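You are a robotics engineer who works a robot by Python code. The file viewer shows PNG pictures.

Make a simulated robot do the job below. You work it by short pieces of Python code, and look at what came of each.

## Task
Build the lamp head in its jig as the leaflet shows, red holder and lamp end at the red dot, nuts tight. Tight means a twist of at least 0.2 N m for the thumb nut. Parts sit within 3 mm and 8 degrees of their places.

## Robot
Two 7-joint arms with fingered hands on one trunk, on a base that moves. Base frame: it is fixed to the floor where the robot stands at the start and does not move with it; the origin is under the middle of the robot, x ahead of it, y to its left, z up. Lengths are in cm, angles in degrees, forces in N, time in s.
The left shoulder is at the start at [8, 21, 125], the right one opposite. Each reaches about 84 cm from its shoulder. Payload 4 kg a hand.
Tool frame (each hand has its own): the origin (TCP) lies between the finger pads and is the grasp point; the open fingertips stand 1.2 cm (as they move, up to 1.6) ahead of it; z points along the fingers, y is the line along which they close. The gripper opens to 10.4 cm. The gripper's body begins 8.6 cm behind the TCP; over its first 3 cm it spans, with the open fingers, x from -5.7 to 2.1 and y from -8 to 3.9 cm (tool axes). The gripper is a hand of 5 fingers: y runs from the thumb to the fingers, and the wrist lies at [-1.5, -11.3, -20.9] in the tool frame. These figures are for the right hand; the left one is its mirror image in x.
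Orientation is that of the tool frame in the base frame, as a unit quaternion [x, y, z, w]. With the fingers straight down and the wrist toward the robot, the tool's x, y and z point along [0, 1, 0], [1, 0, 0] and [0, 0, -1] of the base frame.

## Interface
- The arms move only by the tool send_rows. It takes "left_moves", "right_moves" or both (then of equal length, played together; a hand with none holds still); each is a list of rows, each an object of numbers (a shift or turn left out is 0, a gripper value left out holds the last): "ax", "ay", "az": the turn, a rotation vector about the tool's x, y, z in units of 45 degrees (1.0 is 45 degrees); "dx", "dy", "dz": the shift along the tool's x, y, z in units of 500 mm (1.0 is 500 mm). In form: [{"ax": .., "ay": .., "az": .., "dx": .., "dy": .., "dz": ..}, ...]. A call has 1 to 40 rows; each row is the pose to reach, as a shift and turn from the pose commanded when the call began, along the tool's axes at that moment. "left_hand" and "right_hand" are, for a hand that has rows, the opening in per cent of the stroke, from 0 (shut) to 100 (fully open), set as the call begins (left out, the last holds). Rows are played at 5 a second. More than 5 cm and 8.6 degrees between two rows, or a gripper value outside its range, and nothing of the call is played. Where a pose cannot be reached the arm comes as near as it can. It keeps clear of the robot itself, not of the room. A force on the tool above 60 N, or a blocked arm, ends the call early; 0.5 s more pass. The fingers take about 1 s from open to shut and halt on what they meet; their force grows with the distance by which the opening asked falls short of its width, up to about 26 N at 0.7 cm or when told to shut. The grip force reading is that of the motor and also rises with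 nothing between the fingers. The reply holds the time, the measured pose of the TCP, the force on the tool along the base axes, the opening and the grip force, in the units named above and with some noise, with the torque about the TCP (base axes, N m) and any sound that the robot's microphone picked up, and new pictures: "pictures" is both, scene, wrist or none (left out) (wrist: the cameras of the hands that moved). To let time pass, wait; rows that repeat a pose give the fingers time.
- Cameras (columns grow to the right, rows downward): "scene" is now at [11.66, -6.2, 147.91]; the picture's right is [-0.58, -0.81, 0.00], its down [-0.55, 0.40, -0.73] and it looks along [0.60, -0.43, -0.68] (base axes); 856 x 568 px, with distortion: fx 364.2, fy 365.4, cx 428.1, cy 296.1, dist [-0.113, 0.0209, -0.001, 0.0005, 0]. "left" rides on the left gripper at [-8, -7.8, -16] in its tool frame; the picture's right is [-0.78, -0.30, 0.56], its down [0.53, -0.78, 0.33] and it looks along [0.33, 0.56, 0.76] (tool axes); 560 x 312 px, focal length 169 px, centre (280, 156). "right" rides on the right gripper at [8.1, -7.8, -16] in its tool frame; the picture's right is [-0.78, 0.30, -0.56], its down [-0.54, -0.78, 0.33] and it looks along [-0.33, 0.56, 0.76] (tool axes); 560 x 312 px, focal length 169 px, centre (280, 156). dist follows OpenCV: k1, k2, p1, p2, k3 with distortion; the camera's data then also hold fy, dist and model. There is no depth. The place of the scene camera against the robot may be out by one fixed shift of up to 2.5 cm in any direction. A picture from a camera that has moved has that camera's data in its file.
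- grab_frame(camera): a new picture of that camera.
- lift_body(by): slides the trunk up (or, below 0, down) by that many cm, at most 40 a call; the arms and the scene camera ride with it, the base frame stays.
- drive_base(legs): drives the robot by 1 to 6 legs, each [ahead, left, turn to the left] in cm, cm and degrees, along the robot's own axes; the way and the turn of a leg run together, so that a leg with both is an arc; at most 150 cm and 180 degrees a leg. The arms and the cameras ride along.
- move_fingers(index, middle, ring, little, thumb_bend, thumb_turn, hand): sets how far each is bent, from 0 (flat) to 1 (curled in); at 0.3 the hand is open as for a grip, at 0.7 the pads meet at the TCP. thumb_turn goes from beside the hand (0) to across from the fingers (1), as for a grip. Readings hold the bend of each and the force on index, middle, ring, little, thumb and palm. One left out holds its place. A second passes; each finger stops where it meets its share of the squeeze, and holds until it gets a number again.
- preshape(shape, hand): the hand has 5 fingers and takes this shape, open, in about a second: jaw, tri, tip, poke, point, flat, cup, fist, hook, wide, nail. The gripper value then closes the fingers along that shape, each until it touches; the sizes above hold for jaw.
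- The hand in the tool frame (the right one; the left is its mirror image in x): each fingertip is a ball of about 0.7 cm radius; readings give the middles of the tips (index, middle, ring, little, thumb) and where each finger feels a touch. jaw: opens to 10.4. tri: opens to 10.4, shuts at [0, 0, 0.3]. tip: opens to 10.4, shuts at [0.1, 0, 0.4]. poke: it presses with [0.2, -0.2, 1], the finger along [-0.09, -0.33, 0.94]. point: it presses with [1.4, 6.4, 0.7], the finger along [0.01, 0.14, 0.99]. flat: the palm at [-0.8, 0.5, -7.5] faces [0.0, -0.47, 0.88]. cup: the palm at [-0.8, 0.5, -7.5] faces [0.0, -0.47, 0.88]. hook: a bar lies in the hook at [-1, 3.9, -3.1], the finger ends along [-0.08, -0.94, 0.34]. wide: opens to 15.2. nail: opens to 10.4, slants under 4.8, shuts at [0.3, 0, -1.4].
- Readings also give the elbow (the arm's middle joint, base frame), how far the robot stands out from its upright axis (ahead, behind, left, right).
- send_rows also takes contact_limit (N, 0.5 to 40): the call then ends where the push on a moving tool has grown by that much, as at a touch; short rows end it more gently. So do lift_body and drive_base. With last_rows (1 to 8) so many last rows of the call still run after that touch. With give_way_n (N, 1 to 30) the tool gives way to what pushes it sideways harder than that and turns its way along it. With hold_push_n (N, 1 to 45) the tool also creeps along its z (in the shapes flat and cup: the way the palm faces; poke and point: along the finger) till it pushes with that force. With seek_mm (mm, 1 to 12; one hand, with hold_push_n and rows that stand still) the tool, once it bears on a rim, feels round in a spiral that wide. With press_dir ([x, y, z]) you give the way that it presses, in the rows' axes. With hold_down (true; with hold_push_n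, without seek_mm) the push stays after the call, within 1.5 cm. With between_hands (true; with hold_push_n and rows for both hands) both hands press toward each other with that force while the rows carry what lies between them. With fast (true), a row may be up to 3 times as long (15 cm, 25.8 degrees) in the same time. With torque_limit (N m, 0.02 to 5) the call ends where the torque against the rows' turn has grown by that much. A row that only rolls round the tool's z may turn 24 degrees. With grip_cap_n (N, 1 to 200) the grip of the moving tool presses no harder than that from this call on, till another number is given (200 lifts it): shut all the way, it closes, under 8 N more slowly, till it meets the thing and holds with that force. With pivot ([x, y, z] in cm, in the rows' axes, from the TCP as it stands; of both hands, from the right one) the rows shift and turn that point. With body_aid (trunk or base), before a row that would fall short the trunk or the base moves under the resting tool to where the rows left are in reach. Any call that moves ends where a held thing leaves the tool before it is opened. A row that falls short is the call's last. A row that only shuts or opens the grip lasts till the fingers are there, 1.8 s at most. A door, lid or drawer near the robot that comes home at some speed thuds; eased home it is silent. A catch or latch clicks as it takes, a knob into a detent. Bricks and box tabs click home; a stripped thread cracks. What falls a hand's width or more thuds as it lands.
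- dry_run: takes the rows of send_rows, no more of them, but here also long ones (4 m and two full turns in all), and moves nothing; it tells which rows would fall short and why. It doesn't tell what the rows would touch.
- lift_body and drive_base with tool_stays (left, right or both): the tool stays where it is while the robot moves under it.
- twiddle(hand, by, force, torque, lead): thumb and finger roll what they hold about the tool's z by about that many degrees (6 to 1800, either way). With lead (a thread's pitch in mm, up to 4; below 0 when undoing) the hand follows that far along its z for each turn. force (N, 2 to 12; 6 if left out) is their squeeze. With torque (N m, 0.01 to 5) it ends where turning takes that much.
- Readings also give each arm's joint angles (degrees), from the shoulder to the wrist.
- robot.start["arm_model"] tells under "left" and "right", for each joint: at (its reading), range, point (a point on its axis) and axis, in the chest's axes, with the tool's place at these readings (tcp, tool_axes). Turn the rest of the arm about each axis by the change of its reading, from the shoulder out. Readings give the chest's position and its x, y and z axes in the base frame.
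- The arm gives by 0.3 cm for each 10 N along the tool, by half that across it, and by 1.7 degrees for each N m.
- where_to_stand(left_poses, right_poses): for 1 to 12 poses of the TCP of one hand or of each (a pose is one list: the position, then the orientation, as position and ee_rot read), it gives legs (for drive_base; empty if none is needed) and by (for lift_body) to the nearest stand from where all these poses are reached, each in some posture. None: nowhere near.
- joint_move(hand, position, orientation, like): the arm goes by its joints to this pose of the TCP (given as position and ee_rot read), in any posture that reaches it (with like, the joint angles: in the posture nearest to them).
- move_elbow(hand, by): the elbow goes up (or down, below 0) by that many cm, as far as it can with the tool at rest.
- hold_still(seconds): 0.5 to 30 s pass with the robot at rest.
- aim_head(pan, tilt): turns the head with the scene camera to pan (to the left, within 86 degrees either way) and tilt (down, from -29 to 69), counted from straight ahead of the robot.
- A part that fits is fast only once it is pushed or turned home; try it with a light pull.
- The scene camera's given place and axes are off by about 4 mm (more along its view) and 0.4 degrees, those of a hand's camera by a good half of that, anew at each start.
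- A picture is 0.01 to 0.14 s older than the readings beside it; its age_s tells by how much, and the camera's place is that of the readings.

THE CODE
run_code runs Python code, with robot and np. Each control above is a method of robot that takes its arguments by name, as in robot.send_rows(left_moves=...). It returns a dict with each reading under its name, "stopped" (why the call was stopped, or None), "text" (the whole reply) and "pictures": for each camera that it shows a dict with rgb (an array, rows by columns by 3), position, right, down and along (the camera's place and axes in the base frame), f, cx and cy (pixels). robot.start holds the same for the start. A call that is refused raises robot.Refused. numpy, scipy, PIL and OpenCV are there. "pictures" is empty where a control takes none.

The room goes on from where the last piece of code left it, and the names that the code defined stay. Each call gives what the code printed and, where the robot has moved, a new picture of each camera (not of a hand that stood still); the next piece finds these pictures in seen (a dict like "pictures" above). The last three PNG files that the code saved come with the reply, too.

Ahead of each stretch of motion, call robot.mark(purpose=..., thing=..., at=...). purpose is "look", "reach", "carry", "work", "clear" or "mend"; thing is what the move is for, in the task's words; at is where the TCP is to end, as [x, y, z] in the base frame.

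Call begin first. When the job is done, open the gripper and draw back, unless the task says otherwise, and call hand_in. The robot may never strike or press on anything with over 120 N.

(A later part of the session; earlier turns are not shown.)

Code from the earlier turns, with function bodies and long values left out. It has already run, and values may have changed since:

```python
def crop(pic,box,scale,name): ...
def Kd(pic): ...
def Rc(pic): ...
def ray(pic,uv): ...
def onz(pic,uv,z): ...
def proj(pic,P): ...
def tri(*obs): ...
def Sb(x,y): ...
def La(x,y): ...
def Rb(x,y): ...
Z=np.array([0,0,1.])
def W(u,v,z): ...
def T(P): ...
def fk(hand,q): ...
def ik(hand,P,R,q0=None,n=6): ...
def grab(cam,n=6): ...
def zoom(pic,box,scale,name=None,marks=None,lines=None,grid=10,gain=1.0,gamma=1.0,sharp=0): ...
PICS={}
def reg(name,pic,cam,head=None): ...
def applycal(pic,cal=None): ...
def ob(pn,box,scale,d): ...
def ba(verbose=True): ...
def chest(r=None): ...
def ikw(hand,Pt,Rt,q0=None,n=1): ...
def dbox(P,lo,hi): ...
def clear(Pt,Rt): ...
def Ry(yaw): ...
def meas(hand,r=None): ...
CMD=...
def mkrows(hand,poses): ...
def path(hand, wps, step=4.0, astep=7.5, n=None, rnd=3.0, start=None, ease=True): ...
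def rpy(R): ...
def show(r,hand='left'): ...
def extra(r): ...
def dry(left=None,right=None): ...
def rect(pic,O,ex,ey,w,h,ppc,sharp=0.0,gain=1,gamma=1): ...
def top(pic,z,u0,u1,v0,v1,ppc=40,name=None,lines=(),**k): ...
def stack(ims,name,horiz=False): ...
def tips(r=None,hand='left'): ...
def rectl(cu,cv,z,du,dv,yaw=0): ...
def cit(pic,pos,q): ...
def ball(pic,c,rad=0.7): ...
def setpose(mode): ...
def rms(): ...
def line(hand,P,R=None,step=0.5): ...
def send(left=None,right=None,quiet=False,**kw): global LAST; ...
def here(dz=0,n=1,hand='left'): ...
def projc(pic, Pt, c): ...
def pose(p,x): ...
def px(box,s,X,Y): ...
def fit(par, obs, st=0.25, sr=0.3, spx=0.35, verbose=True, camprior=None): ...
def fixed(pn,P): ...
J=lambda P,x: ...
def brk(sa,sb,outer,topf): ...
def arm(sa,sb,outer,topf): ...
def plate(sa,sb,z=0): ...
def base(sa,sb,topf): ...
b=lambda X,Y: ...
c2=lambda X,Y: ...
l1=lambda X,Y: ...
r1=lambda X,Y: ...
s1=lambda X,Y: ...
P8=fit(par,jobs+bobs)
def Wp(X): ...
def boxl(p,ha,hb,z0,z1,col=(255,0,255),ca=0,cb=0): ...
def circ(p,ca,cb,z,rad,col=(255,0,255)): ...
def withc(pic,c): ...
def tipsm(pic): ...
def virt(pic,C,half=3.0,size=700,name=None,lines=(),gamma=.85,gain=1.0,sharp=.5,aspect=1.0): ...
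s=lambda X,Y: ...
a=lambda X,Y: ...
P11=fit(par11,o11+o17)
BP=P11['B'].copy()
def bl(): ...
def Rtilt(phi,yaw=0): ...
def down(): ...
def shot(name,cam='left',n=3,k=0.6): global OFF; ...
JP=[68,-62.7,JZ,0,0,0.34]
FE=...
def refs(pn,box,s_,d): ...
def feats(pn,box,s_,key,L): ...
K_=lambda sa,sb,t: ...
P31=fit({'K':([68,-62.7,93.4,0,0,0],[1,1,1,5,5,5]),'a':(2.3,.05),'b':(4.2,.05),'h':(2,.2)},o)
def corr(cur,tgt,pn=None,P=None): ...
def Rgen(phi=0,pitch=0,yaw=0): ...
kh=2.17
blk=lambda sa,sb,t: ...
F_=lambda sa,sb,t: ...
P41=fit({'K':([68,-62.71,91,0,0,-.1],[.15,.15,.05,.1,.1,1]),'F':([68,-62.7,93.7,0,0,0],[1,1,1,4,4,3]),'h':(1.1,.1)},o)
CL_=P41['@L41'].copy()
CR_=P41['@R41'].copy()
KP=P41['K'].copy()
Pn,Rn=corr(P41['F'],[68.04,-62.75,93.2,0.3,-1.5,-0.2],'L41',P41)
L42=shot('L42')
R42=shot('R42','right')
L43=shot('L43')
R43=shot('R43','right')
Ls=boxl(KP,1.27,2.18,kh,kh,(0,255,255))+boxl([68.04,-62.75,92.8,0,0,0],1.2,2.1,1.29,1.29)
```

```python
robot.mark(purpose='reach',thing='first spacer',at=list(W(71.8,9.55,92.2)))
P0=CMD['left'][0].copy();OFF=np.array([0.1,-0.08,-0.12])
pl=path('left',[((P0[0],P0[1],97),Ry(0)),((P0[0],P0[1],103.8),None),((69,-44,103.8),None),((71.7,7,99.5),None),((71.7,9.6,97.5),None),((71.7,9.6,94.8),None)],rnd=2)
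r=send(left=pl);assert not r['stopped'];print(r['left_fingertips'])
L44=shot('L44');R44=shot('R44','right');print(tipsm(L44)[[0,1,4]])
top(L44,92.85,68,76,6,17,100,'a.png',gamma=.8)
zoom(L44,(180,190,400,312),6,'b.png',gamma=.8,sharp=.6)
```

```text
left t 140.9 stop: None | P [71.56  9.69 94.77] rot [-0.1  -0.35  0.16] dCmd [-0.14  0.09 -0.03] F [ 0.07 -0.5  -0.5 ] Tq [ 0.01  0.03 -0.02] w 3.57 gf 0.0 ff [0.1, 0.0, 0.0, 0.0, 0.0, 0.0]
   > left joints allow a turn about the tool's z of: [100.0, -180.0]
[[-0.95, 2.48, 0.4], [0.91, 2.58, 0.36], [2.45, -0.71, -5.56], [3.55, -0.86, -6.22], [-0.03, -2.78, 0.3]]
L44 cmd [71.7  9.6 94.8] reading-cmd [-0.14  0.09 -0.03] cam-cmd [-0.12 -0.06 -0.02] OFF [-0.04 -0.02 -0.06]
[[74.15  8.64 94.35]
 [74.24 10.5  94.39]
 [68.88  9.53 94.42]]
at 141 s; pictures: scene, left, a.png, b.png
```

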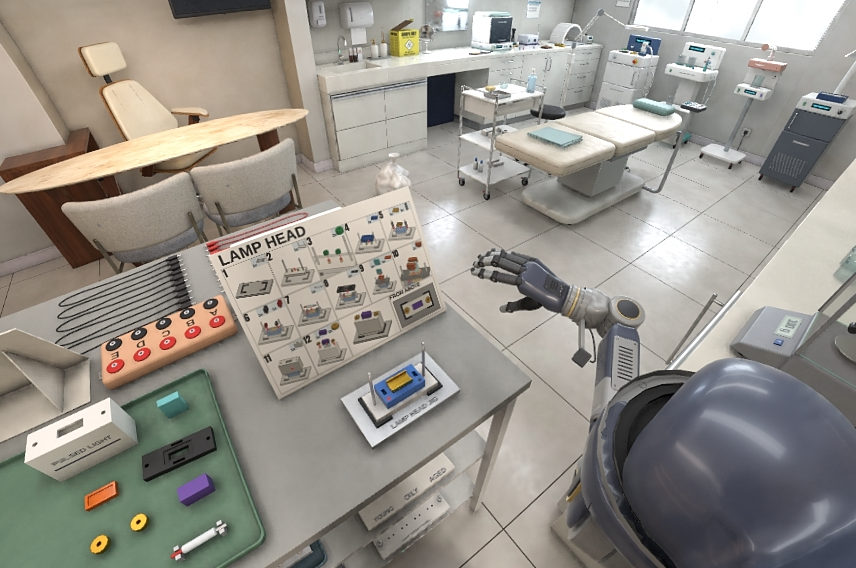

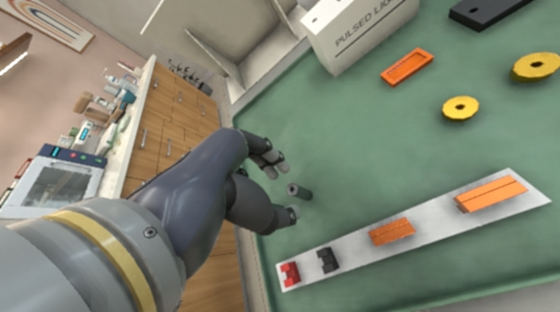

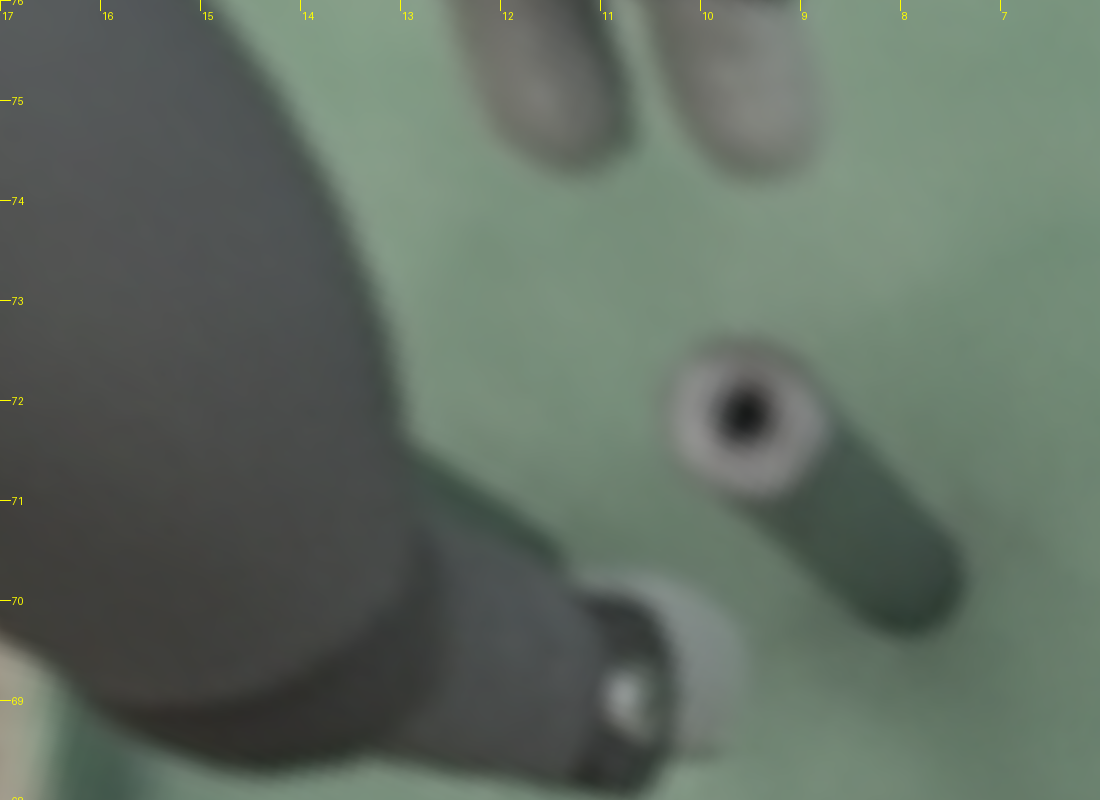

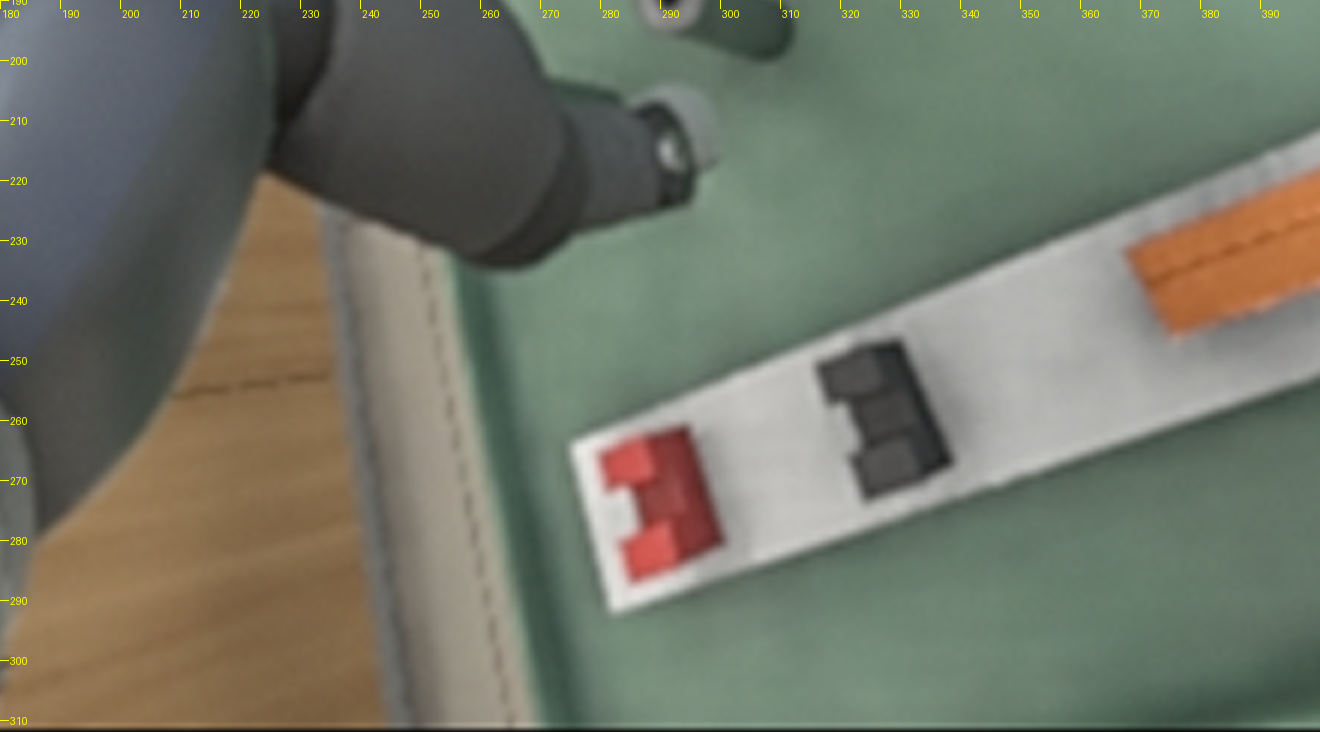

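```python
r=send(left=path('left',[((71.93,9.52,93.5),None),((71.93,9.52,92.15),None)],step=.9,rnd=.5),left_hand=28)
r=send(left=here(0,4),left_hand=0,grip_cap_n=7);print(r['left_fingertips'])
L45=shot('L45')
robot.mark(purpose='carry',thing='first spacer',at=list(W(68.0,-57.2,94.8)))
P0=CMD['left'][0].copy()
pl=[(P0+[0,0,d],Ry(0)) for d in(0.6,1.8)]
pl+=path('left',[((71.5,8,98),None),((68.5,-45,106.5),None),((68.0,-57.15,106.5),None),((68.0,-57.15,105.6),None)],rnd=1,start=pl[-1])
r=send(left=pl);assert not r['stopped']
L46=shot('L46');R46=shot('R46','right')
stack([virt(withc(L46,CL_),(68,-57.2,102.5),4,700),virt(withc(R46,CR_),(68,-57.2,102.5),4,700)],'a.png',True)
```

```text
left t 142.4 stop: None | P [71.89  9.61 92.21] rot [-0.1  -0.35  0.16] dCmd [-0.04  0.09  0.06] F [-0.68  0.71 -0.2 ] Tq [-0.01  0.02 -0.03] w 2.86 gf 0.1 ff [0.0, 0.0, 0.1, 0.0, 0.0, 0.0]
   > left joints allow a turn about the tool's z of: [90.0, -170.0]
left t 144.3 stop: None | P [71.9   9.59 92.21] rot [-0.04 -0.25  0.16] dCmd [-0.03  0.07  0.06] F [0.63 0.33 0.6 ] Tq [ 0.01 -0.01  0.02] w 0.88 gf 5.2 ff [3.4, 2.2, 0.1, 0.0, 4.2, 0.1]
   > left_mean force: [-0.13, 0.16, 0.01]
   > left_touch: [[-0.72, 0.84, 0.28], [0.4, 0.76, 0.38], -, -, [-0.21, -0.63, 0.34]]
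   > right_mean force: [0.1, -0.12, 0.04]
   > left joints allow a turn about the tool's z of: [90.0, -170.0]
[[-0.8, 1.31, 0.44], [0.94, 0.92, 0.27], [2.5, -0.71, -6.16], [3.64, -0.79, -6.74], [-0.09, -1.07, 0.33]]
L45 cmd [71.93  9.52 92.15] reading-cmd [-0.03  0.07  0.06] cam-cmd [-0.21 -0.03  0.08] OFF [-0.09  0.    0.02]
left t 149.8 stop: None | P [ 68.17 -57.27 105.47] rot [-0.1  -0.35  0.16] dCmd [ 0.17 -0.12 -0.13] F [-0.69 -0.14  0.  ] Tq [ 0.03 -0.01 -0.03] w 0.84 gf 3.3 ff [2.4, 0.1, 0.0, 0.0, 2.4, 0.0]
   > left_touch: [[-0.65, 0.74, 0.39], -, -, -, [-0.22, -0.61, 0.3]]
   > left joints allow a turn about the tool's z of: [160.0, -70.0]
L46 cmd [ 68.   -57.15 105.6 ] reading-cmd [ 0.17 -0.12 -0.13] cam-cmd [-0.1  -0.16 -0.15] OFF [-0.02 -0.09 -0.08]
at 150 s; pictures: scene, left, a.png
```

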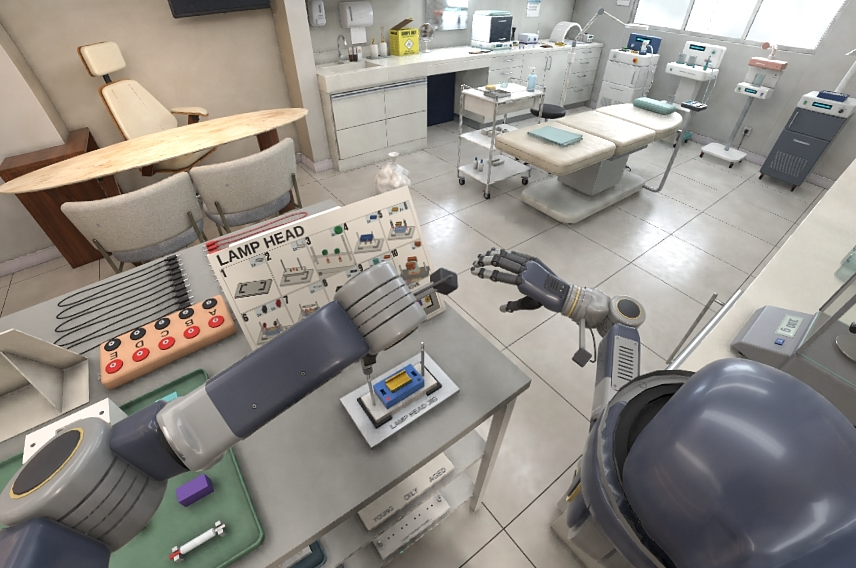

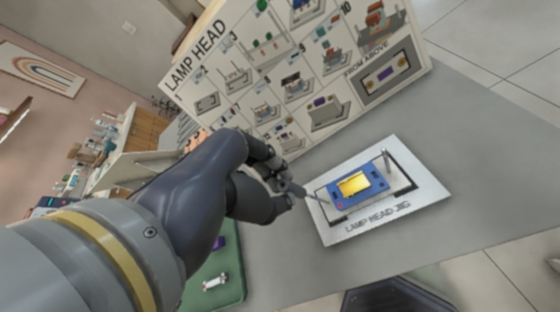

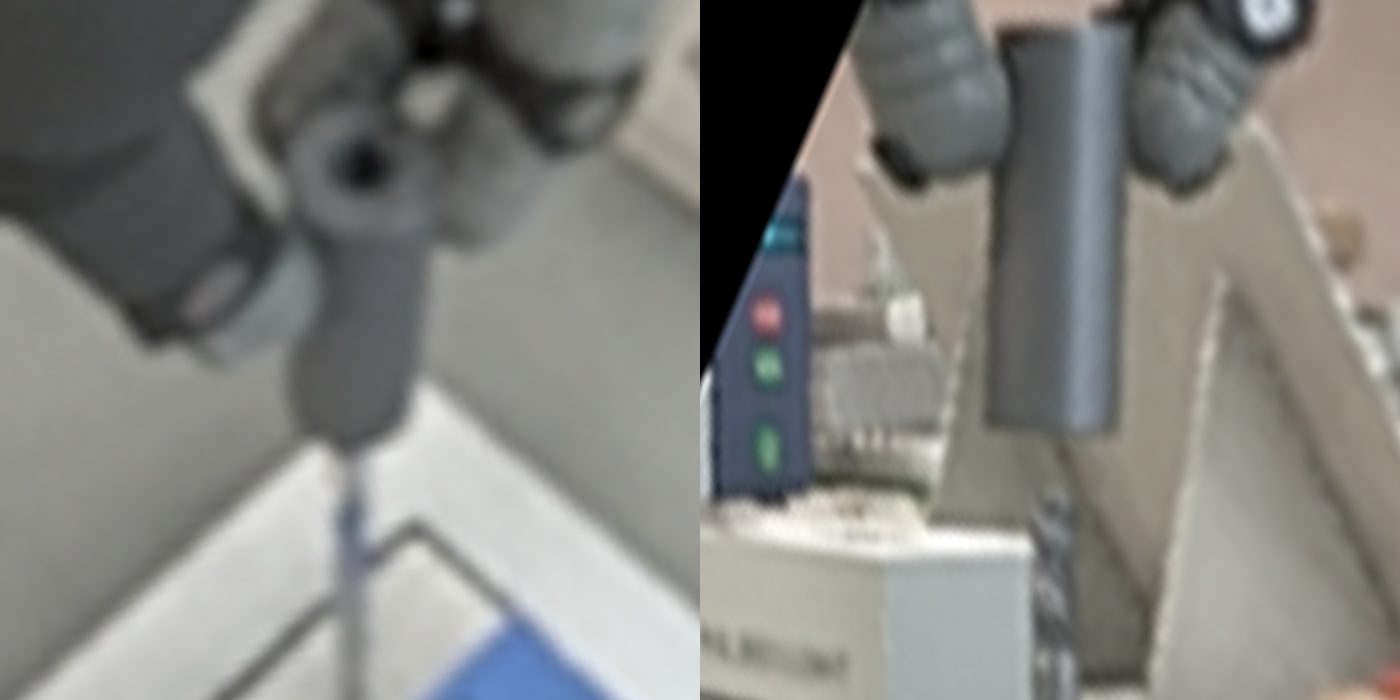

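```python
from scipy.ndimage import map_coordinates,gaussian_filter1d
def snap(pic,c,A,B,n=14,pol=0,rng=3.0,minstep=18,t0=.08,t1=.92):
    g=pic['rgb'].astype(float).mean(2);out=[]
    qa,qb=projc(pic,np.array([A,B]),c);d=(qb-qa)/np.linalg.norm(qb-qa);nn=np.array([-d[1],d[0]])
    for t in np.linspace(t0,t1,n):
        q=projc(pic,np.array(A)*(1-t)+np.array(B)*t,c)[0]
        if not(5<q[0]<g.shape[1]-6 and 5<q[1]<g.shape[0]-6): continue
        s_=np.arange(-rng-1.5,rng+1.51,.1)
        pr=np.mean([map_coordinates(g,[q[1]+s_*nn[1]+k*d[1],q[0]+s_*nn[0]+k*d[0]],order=3,prefilter=True) for k in(-1,0,1)],0)
        gr=np.gradient(gaussian_filter1d(pr,4),.1);gr=np.abs(gr) if pol==0 else gr*pol
        i=15+np.argmax(gr[15:-15])
        if gr[i]>minstep/2.2 and 15<i<len(s_)-16: out.append(q+s_[i]*nn)
    return np.array(out)
def handmask(uv):
    x,y=uv.T
    return (y>120)&((x<292)&(y<215)|(x<310)&(y>=190)&(y<258)&(x>225)|(x<235))
def autoL(pn,extra_obs=(),c0=None,verbose=True):
    pic=PICS[pn];c=np.zeros(6) if c0 is None else c0.copy()
    C4=[pose(JP,x) for x in([6,10,0],[6,-10,0],[-6,-10,0],[-6,10,0])]
    for rng in(3.0,1.5):
        o=[]
        for i in range(4):
            A,B=C4[i],C4[(i+1)%4];q=snap(pic,c,A,B,pol=1,rng=rng)
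            if len(q): q=q[~handmask(q)]
            if len(q)>=2: o.append((pn,(lambda P,A=A,B=B:(A,B)),q))
        P=fit({'sc':(0,1)},o+list(extra_obs),verbose=False,spx=.35,camprior={pn:(np.array([0,0,0,.05,-.05,.1]),np.array([.2,.2,.2,.2,.2,.25]))});c=P['@'+pn]
    res=[]
    for _,fn,q in o:
        a_,b_=projc(pic,np.array(fn(P)),c);d=(b_-a_)/np.linalg.norm(b_-a_);e=(q-a_)@np.array([-d[1],d[0]]);res.append((len(q),round(float(np.median(e)),2),round(float(np.median(np.abs(e))),2)))
    if verbose: print(pn,'corr',c,res)
    return c
for n in('L8','L17','L31','L41','L43'): autoL(n)
print(P8['@L8'],P11['@L17'],P31['@L31'],P41['@L41'])
c=autoL('L46')
Lc=withc(L46,c);Rc_=withc(R46,CR_)
rods=[(Wp([pose(BP,[0,s_*5.5,z]) for z in(1.6,11.39)]),(0,255,255)) for s_ in(-1,1)]+[circ(BP,0,s_*5.5,11.39,.25,(0,255,255)) for s_ in(-1,1)]
zoom(Lc,(270,120,460,255),7,'a.png',lines=rods+boxl(JP,6,10,0,0)+boxl(KP,2.28,4.19,kh,kh))
A=virt(Lc,(68,-57.2,102.5),4,700,lines=rods);B_=virt(Rc_,(68,-57.2,102.5),4,700,lines=rods);stack([A,B_],'b.png',True)
```

```text
L8 corr [ 0.02  0.04  0.14  0.06 -0.1   0.21] [(4, 0.03, 0.03), (14, -0.02, 0.02), (10, 0.02, 0.13)]
L17 corr [-0.12  0.12  0.17  0.1  -0.05  0.24] [(5, 0.06, 0.06), (14, 0.01, 0.05), (11, 0.04, 0.16), (2, 0.02, 0.02)]
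L31 corr [-0.07  0.08  0.11  0.08 -0.06  0.26] [(4, 0.03, 0.05), (14, -0.0, 0.01), (11, 0.01, 0.2)]
L41 corr [-0.07  0.09  0.16  0.07 -0.07  0.07] [(6, 0.04, 0.04), (14, -0.0, 0.01), (12, -0.02, 0.12)]
L43 corr [-0.08  0.12  0.15  0.1  -0.06  0.13] [(5, 0.05, 0.05), (14, -0.01, 0.09), (11, -0.01, 0.13)]
[-0.01 -0.01  0.19  0.1  -0.08  0.35] [0.01 0.19 0.1  0.03 0.24 0.12] [-0.14  0.04  0.    0.25 -0.2   0.15] [-0.08  0.11  0.1  -0.02 -0.06  0.04]
L46 corr [-0.08  0.09  0.14  0.03 -0.01 -0.02] [(14, -0.01, 0.11), (14, -0.01, 0.05), (14, 0.01, 0.19), (8, -0.01, 0.01)]
at 150 s; pictures: a.png, b.png
```

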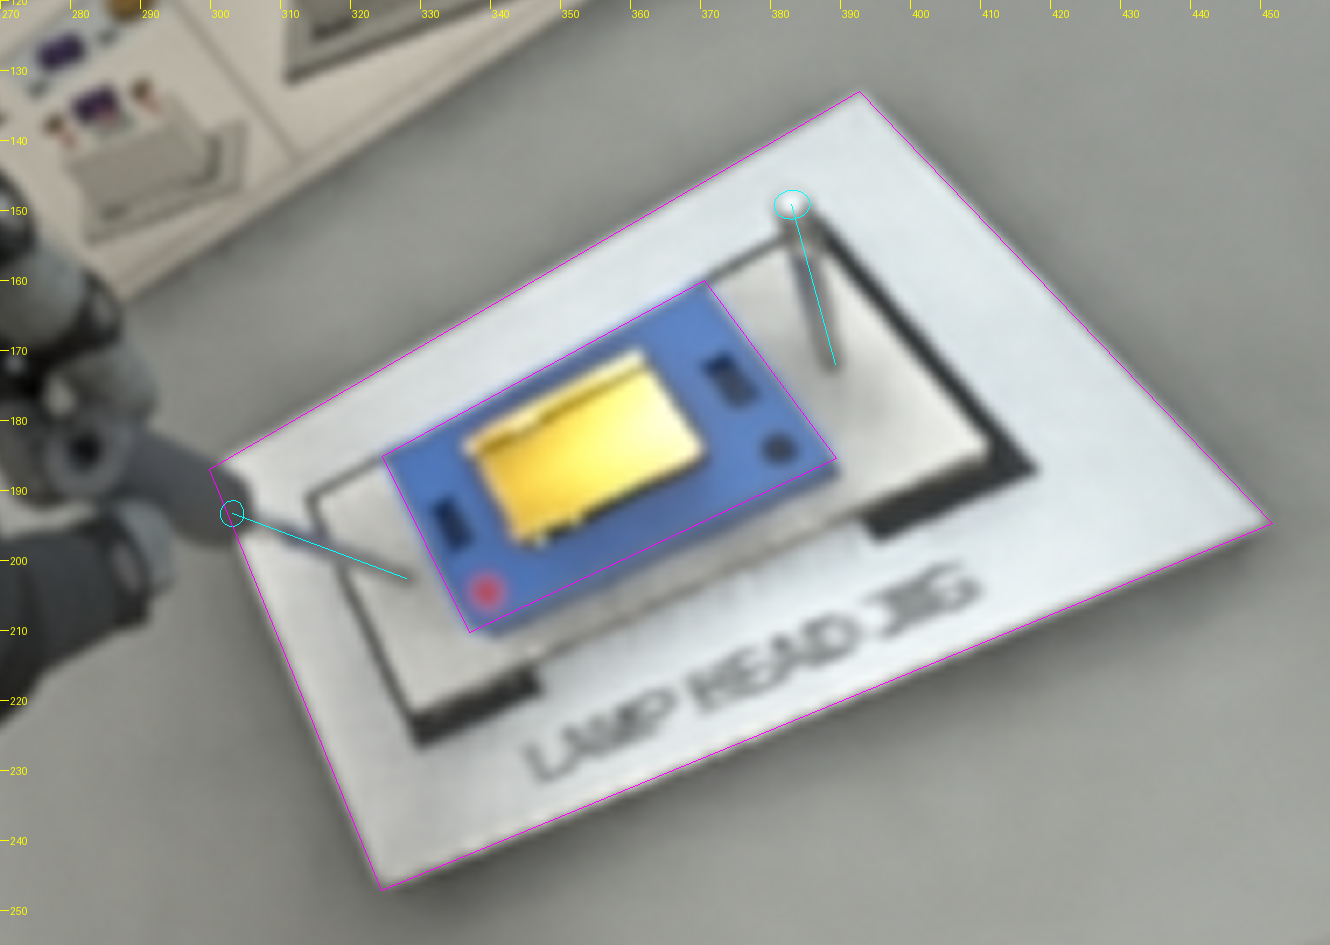

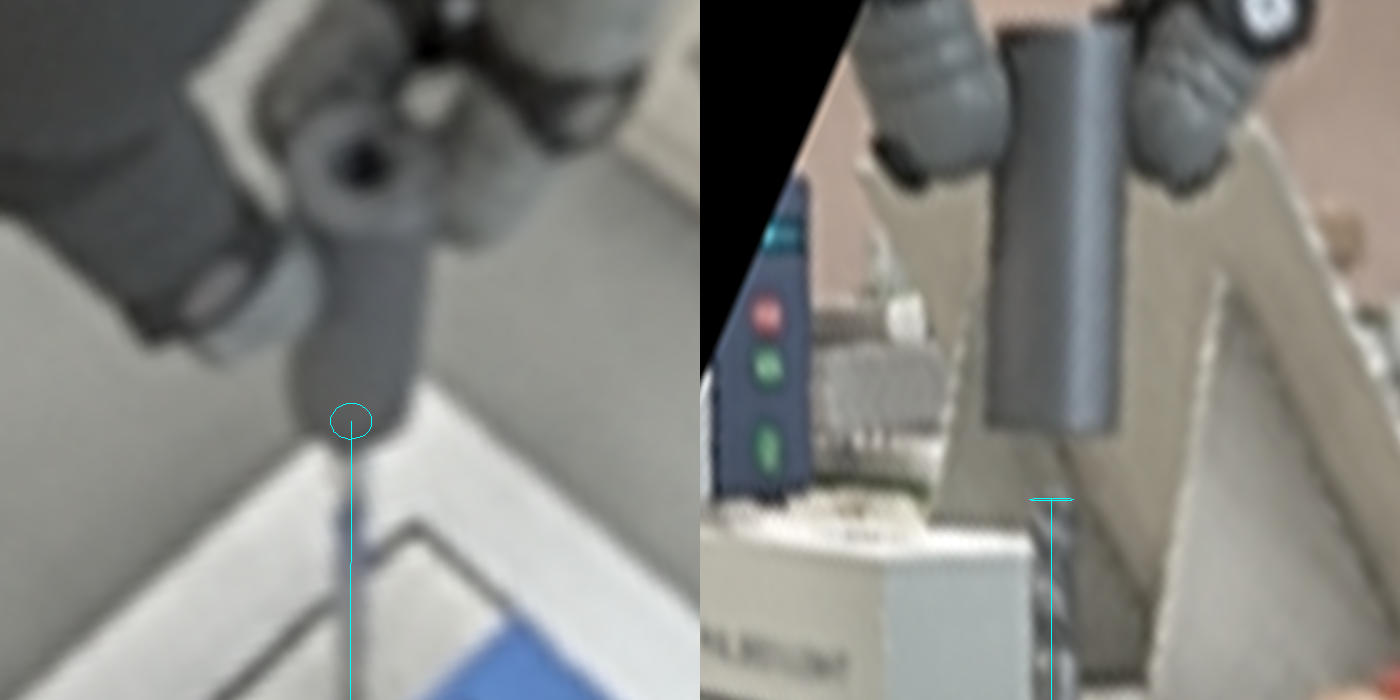

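```python
def tri2(A,qa,B,qb):
    C,e=tri((Lc,A.back(*qa)),(Rc_,B.back(*qb)));return T(C),e
bot,e1=tri2(A,(350,396),B_,(351,430));tp,e2=tri2(A,(362,163),B_,(366,30));print(bot,e1,tp,e2,np.linalg.norm(tp-bot),FE['rL1'])
def axpose(bot,tp):
    d=(tp-bot)/np.linalg.norm(tp-bot);rv=np.cross(Z,d);return np.r_[bot,np.degrees(rv)]
cur=axpose(bot,tp);print(cur)
Pn,Rn=corr(cur,[*FE['rL1'][:2],100.8,0,0,0],'L46',{'@L46':c});print(Pn,rpy(Rn))
r=send(left=[(Pn+[0,0,d],Rn) for d in (0.6,0.4,0.2,0,-0.25,-0.5,-0.9,-1.4,-2)],contact_limit=2.0)
L47=shot('L47');R47=shot('R47','right')
Lc=withc(L47,c);Rc_=withc(R47,CR_)
A=virt(Lc,(68,-57.2,101),4,700,lines=rods);B_=virt(Rc_,(68,-57.2,101),4,700,lines=rods);stack([A,B_],'b.png',True)
```

```text
[ 67.95 -57.27 101.59] [0.02, 0.02] [ 68.1  -57.32 106.14] [0.04, 0.04] 4.559626826964972 [ 68.01 -57.21 100.79]
[ 67.95 -57.27 101.59   0.55   1.89  -0.  ]
[ 67.93 -57.05 104.81] [-0.55 -1.89  0.  ]
left t 152.1 stop: None | P [ 68.02 -57.19 102.77] rot [-0.56 -1.99  0.32] dCmd [ 0.09 -0.14 -0.04] F [-0.19 -0.07 -0.3 ] Tq [ 0.    0.02 -0.02] w 0.84 gf 3.9 ff [2.3, 0.0, 0.1, 0.1, 2.5, 0.0]
   > left_touch: [[-0.71, 0.82, 0.41], -, -, -, [-0.22, -0.63, 0.26]]
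   > left joints allow a turn about the tool's z of: [160.0, -80.0]
L47 cmd [ 67.93 -57.05 102.81] reading-cmd [ 0.09 -0.14 -0.04] cam-cmd [ 0.02 -0.26  0.  ] OFF [ 0.03 -0.16 -0.04]
at 152 s; pictures: scene, left, b.png
```

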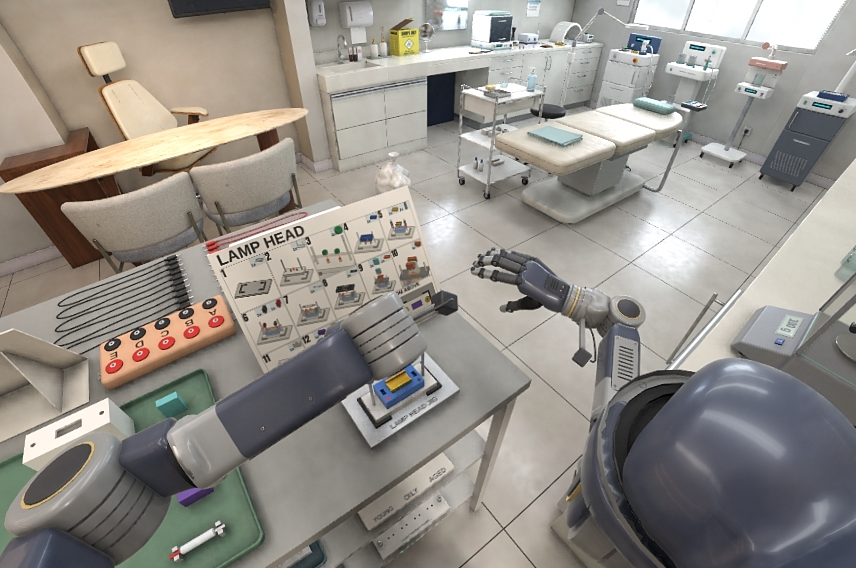

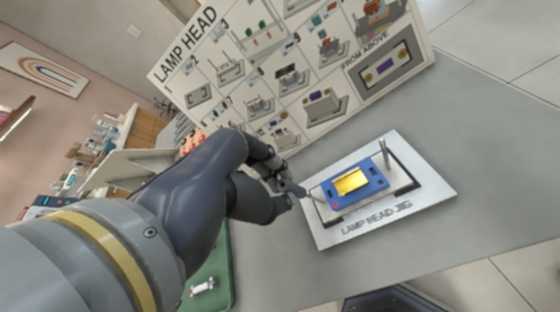

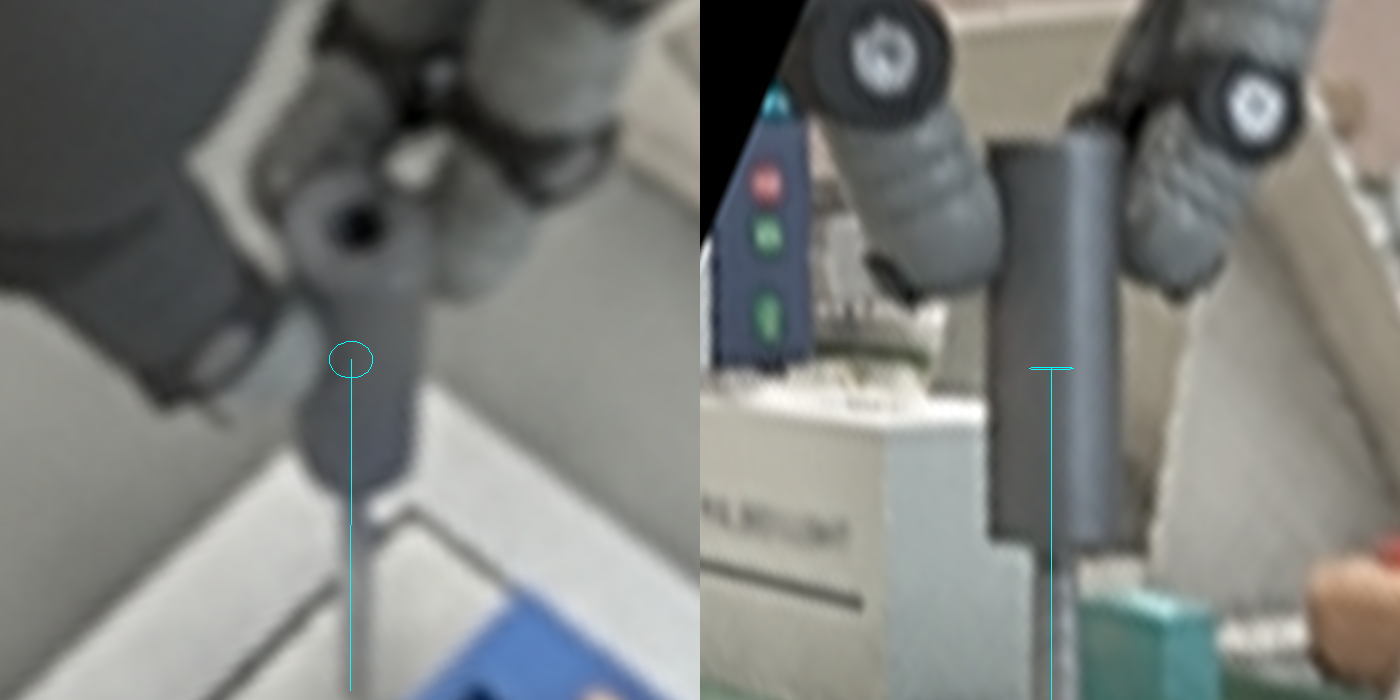

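```python
zs=[101.8,100.8,99.8,98.8,97.8,96.8,96,95.5,95.2,94.95,94.7,94.45]
r=send(left=[(np.r_[Pn[:2],z],Rn) for z in zs],contact_limit=2.2)
R48=shot('R48','right')
virt(withc(R48,CR_),(68,-60,96),7,900,'a.png',lines=rods)
```

```text
left t 156.3 stop: stopped in row 12 (left hand): the force on the tool changed by as much as was asked; the commanded pose now lies on the row's line, as far along as the tool got | P [ 68.06 -57.17  94.92] rot [-0.56 -1.99  0.32] dCmd [ 0.13 -0.13 -0.  ] F [ 0.01 -0.32  0.1 ] Tq [ 0.01  0.01 -0.02] w 0.75 gf 4.5 ff [2.7, 0.0, 0.0, 0.1, 2.8, 0.1]
   > left_touch: [[-0.71, 0.83, 0.41], -, -, -, [-0.09, -0.61, 0.3]]
   > left joints allow a turn about the tool's z of: [150.0, -80.0]
   > stopped in row 12 (left hand): the force on the tool changed by as much as was asked; the commanded pose now lies on the row's line, as far along as the tool got
at 156 s; pictures: scene, left, a.png
```

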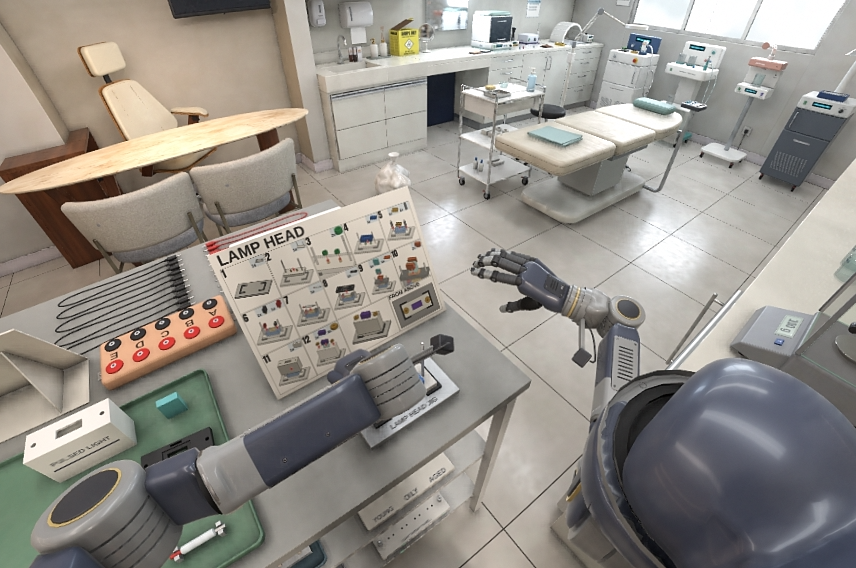

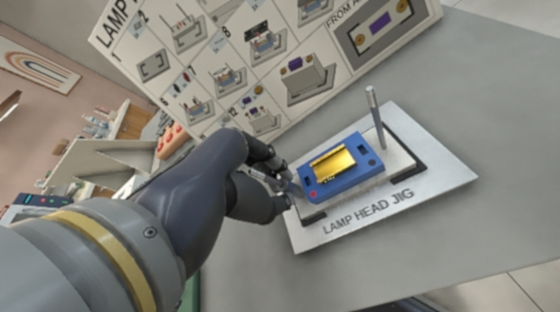

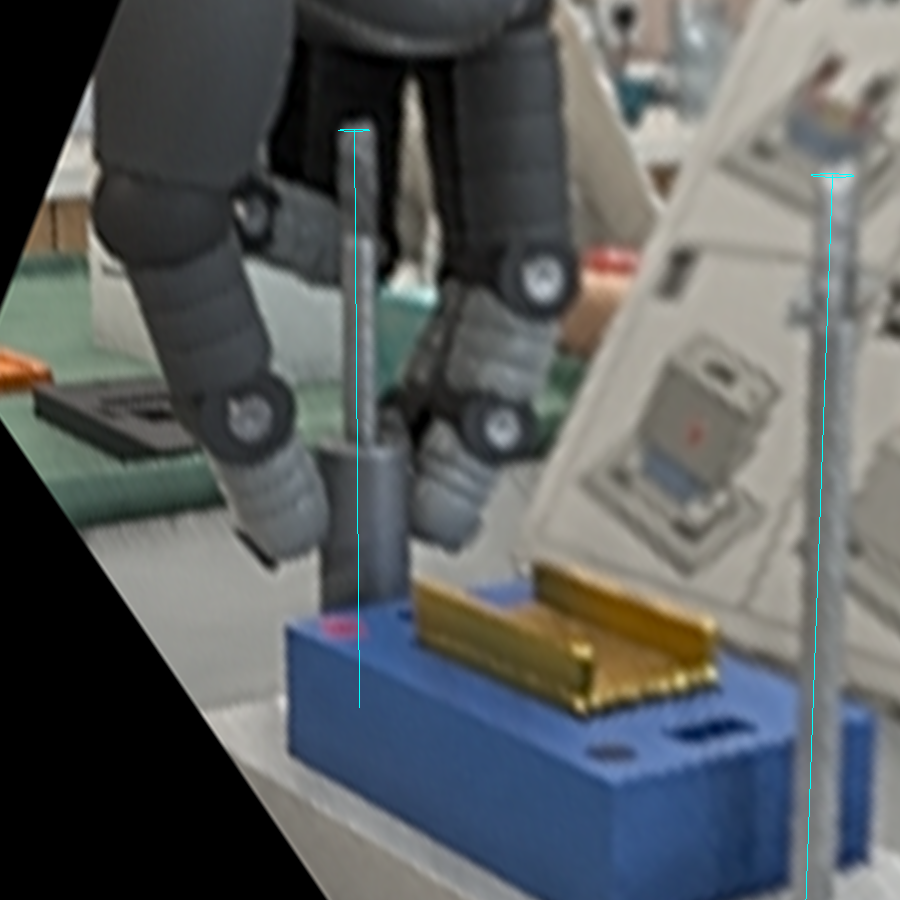

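```python
robot.mark(purpose='clear',thing='first spacer',at=list(W(68,-57.1,103.5)))
r=send(left=here(0,3),left_hand=30)
robot.mark(purpose='reach',thing='second spacer',at=list(W(71.85,14.4,92.2)))
P0=CMD['left'][0].copy()
pl=path('left',[((P0[0],P0[1],104),Ry(0)),((69,-44,104),None),((71.8,12,99.5),None),((71.9,14.35,97.5),None),((71.9,14.35,94.6),None)],rnd=1.5)
r=send(left=pl);assert not r['stopped'];print(r['left_fingertips'])
L49=shot('L49');R49=shot('R49','right');print(tipsm(L49)[[0,1,4]])
top(L49,93.0,68,76,11,19,100,'a.png',gamma=.8)
stack([top(L49,91.3,61.5,66.5,8,17,120,gamma=.8),top(L44,91.3,61.5,66.5,8,17,120,gamma=.8)],'b.png')
```

```text
left t 158.0 stop: None | P [ 68.07 -57.16  94.92] rot [-0.56 -1.99  0.32] dCmd [ 0.15 -0.11 -0.  ] F [-0.69  1.03 -0.9 ] Tq [ 0.02 -0.    0.  ] w 2.93 gf 0.0 ff [0.0, 0.0, 0.1, 0.0, 0.1, 0.0]
   > left_mean force: [0.1, -0.32, 0.26]
   > right_mean force: [-0.08, -0.24, -0.06]
   > left joints allow a turn about the tool's z of: [150.0, -80.0]
left t 163.6 stop: None | P [71.68 14.37 94.72] rot [ 0.12 -0.23  0.23] dCmd [-0.22  0.02  0.12] F [ 0.48 -0.46  0.  ] Tq [-0.    0.01  0.  ] w 2.93 gf 0.1 ff [0.1, 0.0, 0.1, 0.0, 0.1, 0.0]
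   > left joints allow a turn about the tool's z of: [70.0, -160.0]
[[-0.98, 2.14, 0.38], [0.89, 2.13, 0.39], [2.5, -0.62, -5.38], [3.66, -0.88, -6.26], [-0.01, -2.37, 0.25]]
L49 cmd [71.9  14.35 94.6 ] reading-cmd [-0.22  0.02  0.12] cam-cmd [-0.16 -0.09  0.14] OFF [-0.1  -0.08  0.06]
[[73.94 13.3  94.28]
 [73.92 15.17 94.28]
 [69.43 14.25 94.4 ]]
at 164 s; pictures: scene, left, a.png, b.png
```

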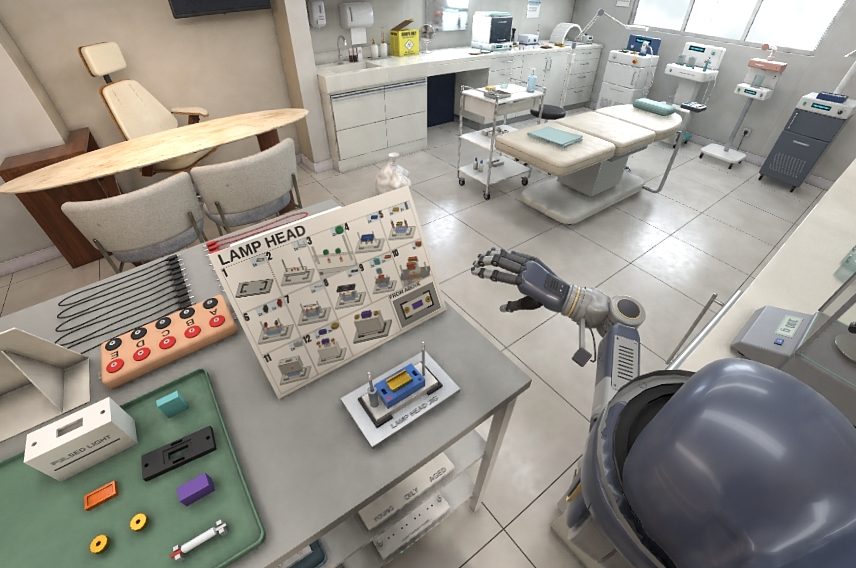

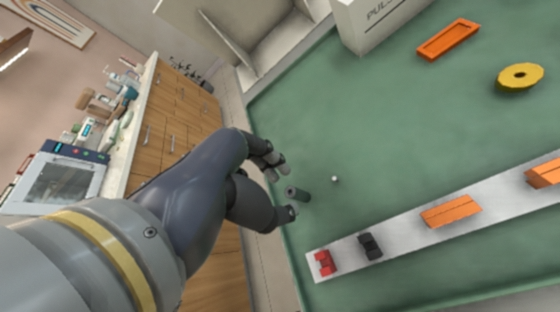

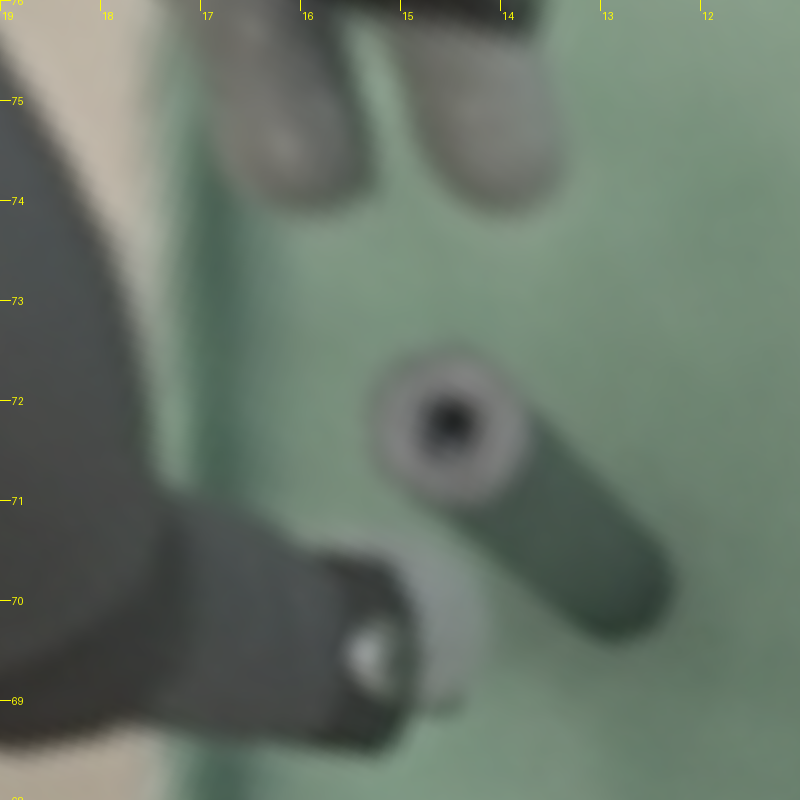

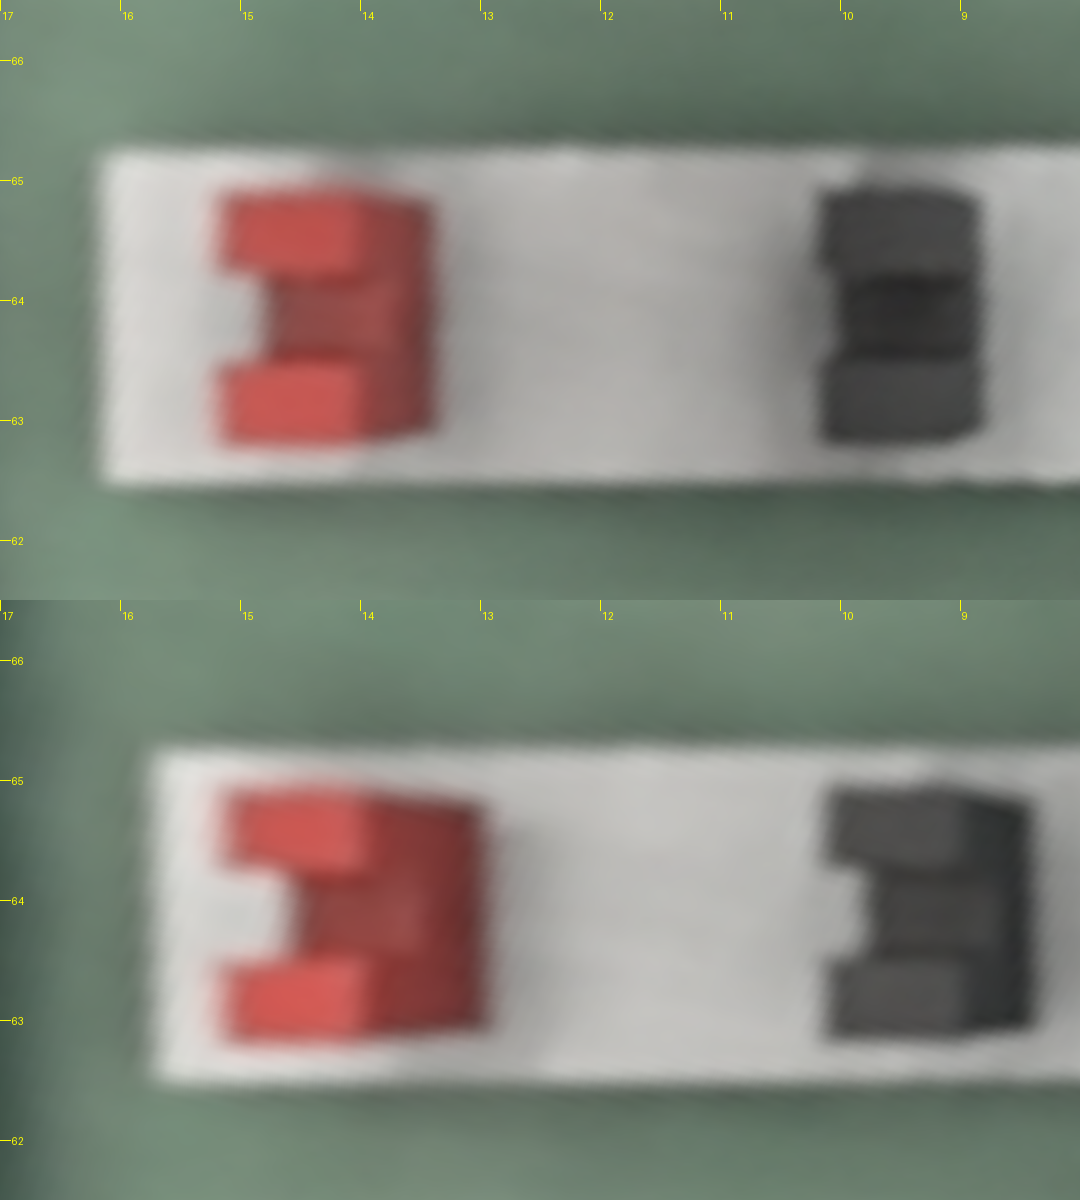

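```python
r=send(left=path('left',[((71.92,14.42,93.5),None),((71.92,14.42,92.15),None)],step=.9,rnd=.5))
r=send(left=here(0,4),left_hand=0,grip_cap_n=7);print(r['left_fingertips'])
robot.mark(purpose='carry',thing='second spacer',at=list(W(68.0,-68.2,94.9)))
P0=CMD['left'][0].copy()
pl=[(P0+[0,0,d],Ry(0)) for d in(0.6,1.6,2.8)]
pl+=path('left',[((71.7,13.5,98),None),((68.5,-44,106.8),None),((68.0,-68.15,106.8),None),((68.0,-68.15,105.6),None)],rnd=1,start=pl[-1])
print(robot.dry_run(left_moves=mkrows('left',pl+[(np.array([68,-68.15,94.5]),Ry(0))]))['text'][:100])
r=send(left=pl);assert not r['stopped']
L50=shot('L50');R50=shot('R50','right');c=autoL('L50')
Lc=withc(L50,c);Rc_=withc(R50,CR_)
A=virt(Lc,(68,-68.2,102.5),4,700,lines=rods);B_=virt(Rc_,(68,-68.2,102.5),4,700,lines=rods);stack([A,B_],'b.png',True)
```

```text
left t 164.9 stop: None | P [71.79 14.48 92.19] rot [ 0.03 -0.16  0.16] dCmd [-0.13  0.06  0.04] F [-0.21 -0.61 -0.2 ] Tq [-0.01  0.01 -0.01] w 2.93 gf 0.1 ff [0.0, 0.0, 0.0, 0.0, 0.1, 0.0]
   > left joints allow a turn about the tool's z of: [70.0, -160.0]
left t 166.8 stop: None | P [71.79 14.47 92.22] rot [ 0.03 -0.16  0.16] dCmd [-0.13  0.05  0.07] F [-0.85  0.01  0.5 ] Tq [-0.01 -0.04 -0.04] w 0.6 gf 6.2 ff [3.3, 5.1, 0.0, 0.0, 5.9, 0.0]
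   > left_mean force: [-0.16, -0.09, 0.24]
   > left_touch: [[-0.5, 0.43, 0.44], [0.69, 0.77, 0.31], -, -, [0.1, -0.6, 0.3]]
   > right_mean force: [0.0, 0.07, 0.13]
   > left joints allow a turn about the tool's z of: [70.0, -160.0]
[[-0.68, 0.55, 0.37], [0.75, 1.25, 0.44], [2.5, -0.77, -6.29], [3.54, -0.82, -6.81], [-0.09, -1.14, 0.28]]
every row is in reach
left fingertips at the last pose, as now bent (base frame): [[41.5, -88.1, 94.
left t 173.4 stop: None | P [ 68.15 -68.1  105.43] rot [ 0.12 -0.23  0.16] dCmd [ 0.15  0.05 -0.17] F [-0.88 -0.21  0.6 ] Tq [ 0.02  0.03 -0.02] w 0.59 gf 5.2 ff [1.2, 4.7, 0.0, 0.0, 4.4, 0.0]
   > left_touch: [[-0.31, 0.41, 0.36], [0.78, 0.79, 0.26], -, -, [0.2, -0.58, 0.34]]
   > left joints allow a turn about the tool's z of: [120.0, -30.0]
L50 cmd [ 68.   -68.15 105.6 ] reading-cmd [ 0.15  0.05 -0.17] cam-cmd [ 0.11 -0.1  -0.12] OFF [ 0.04 -0.05 -0.06]
L50 corr [ 0.03  0.07 -0.03  0.07 -0.06  0.2 ] [(7, 0.0, 0.09), (14, -0.01, 0.01), (12, -0.04, 0.11)]
at 173 s; pictures: scene, left, b.png
```

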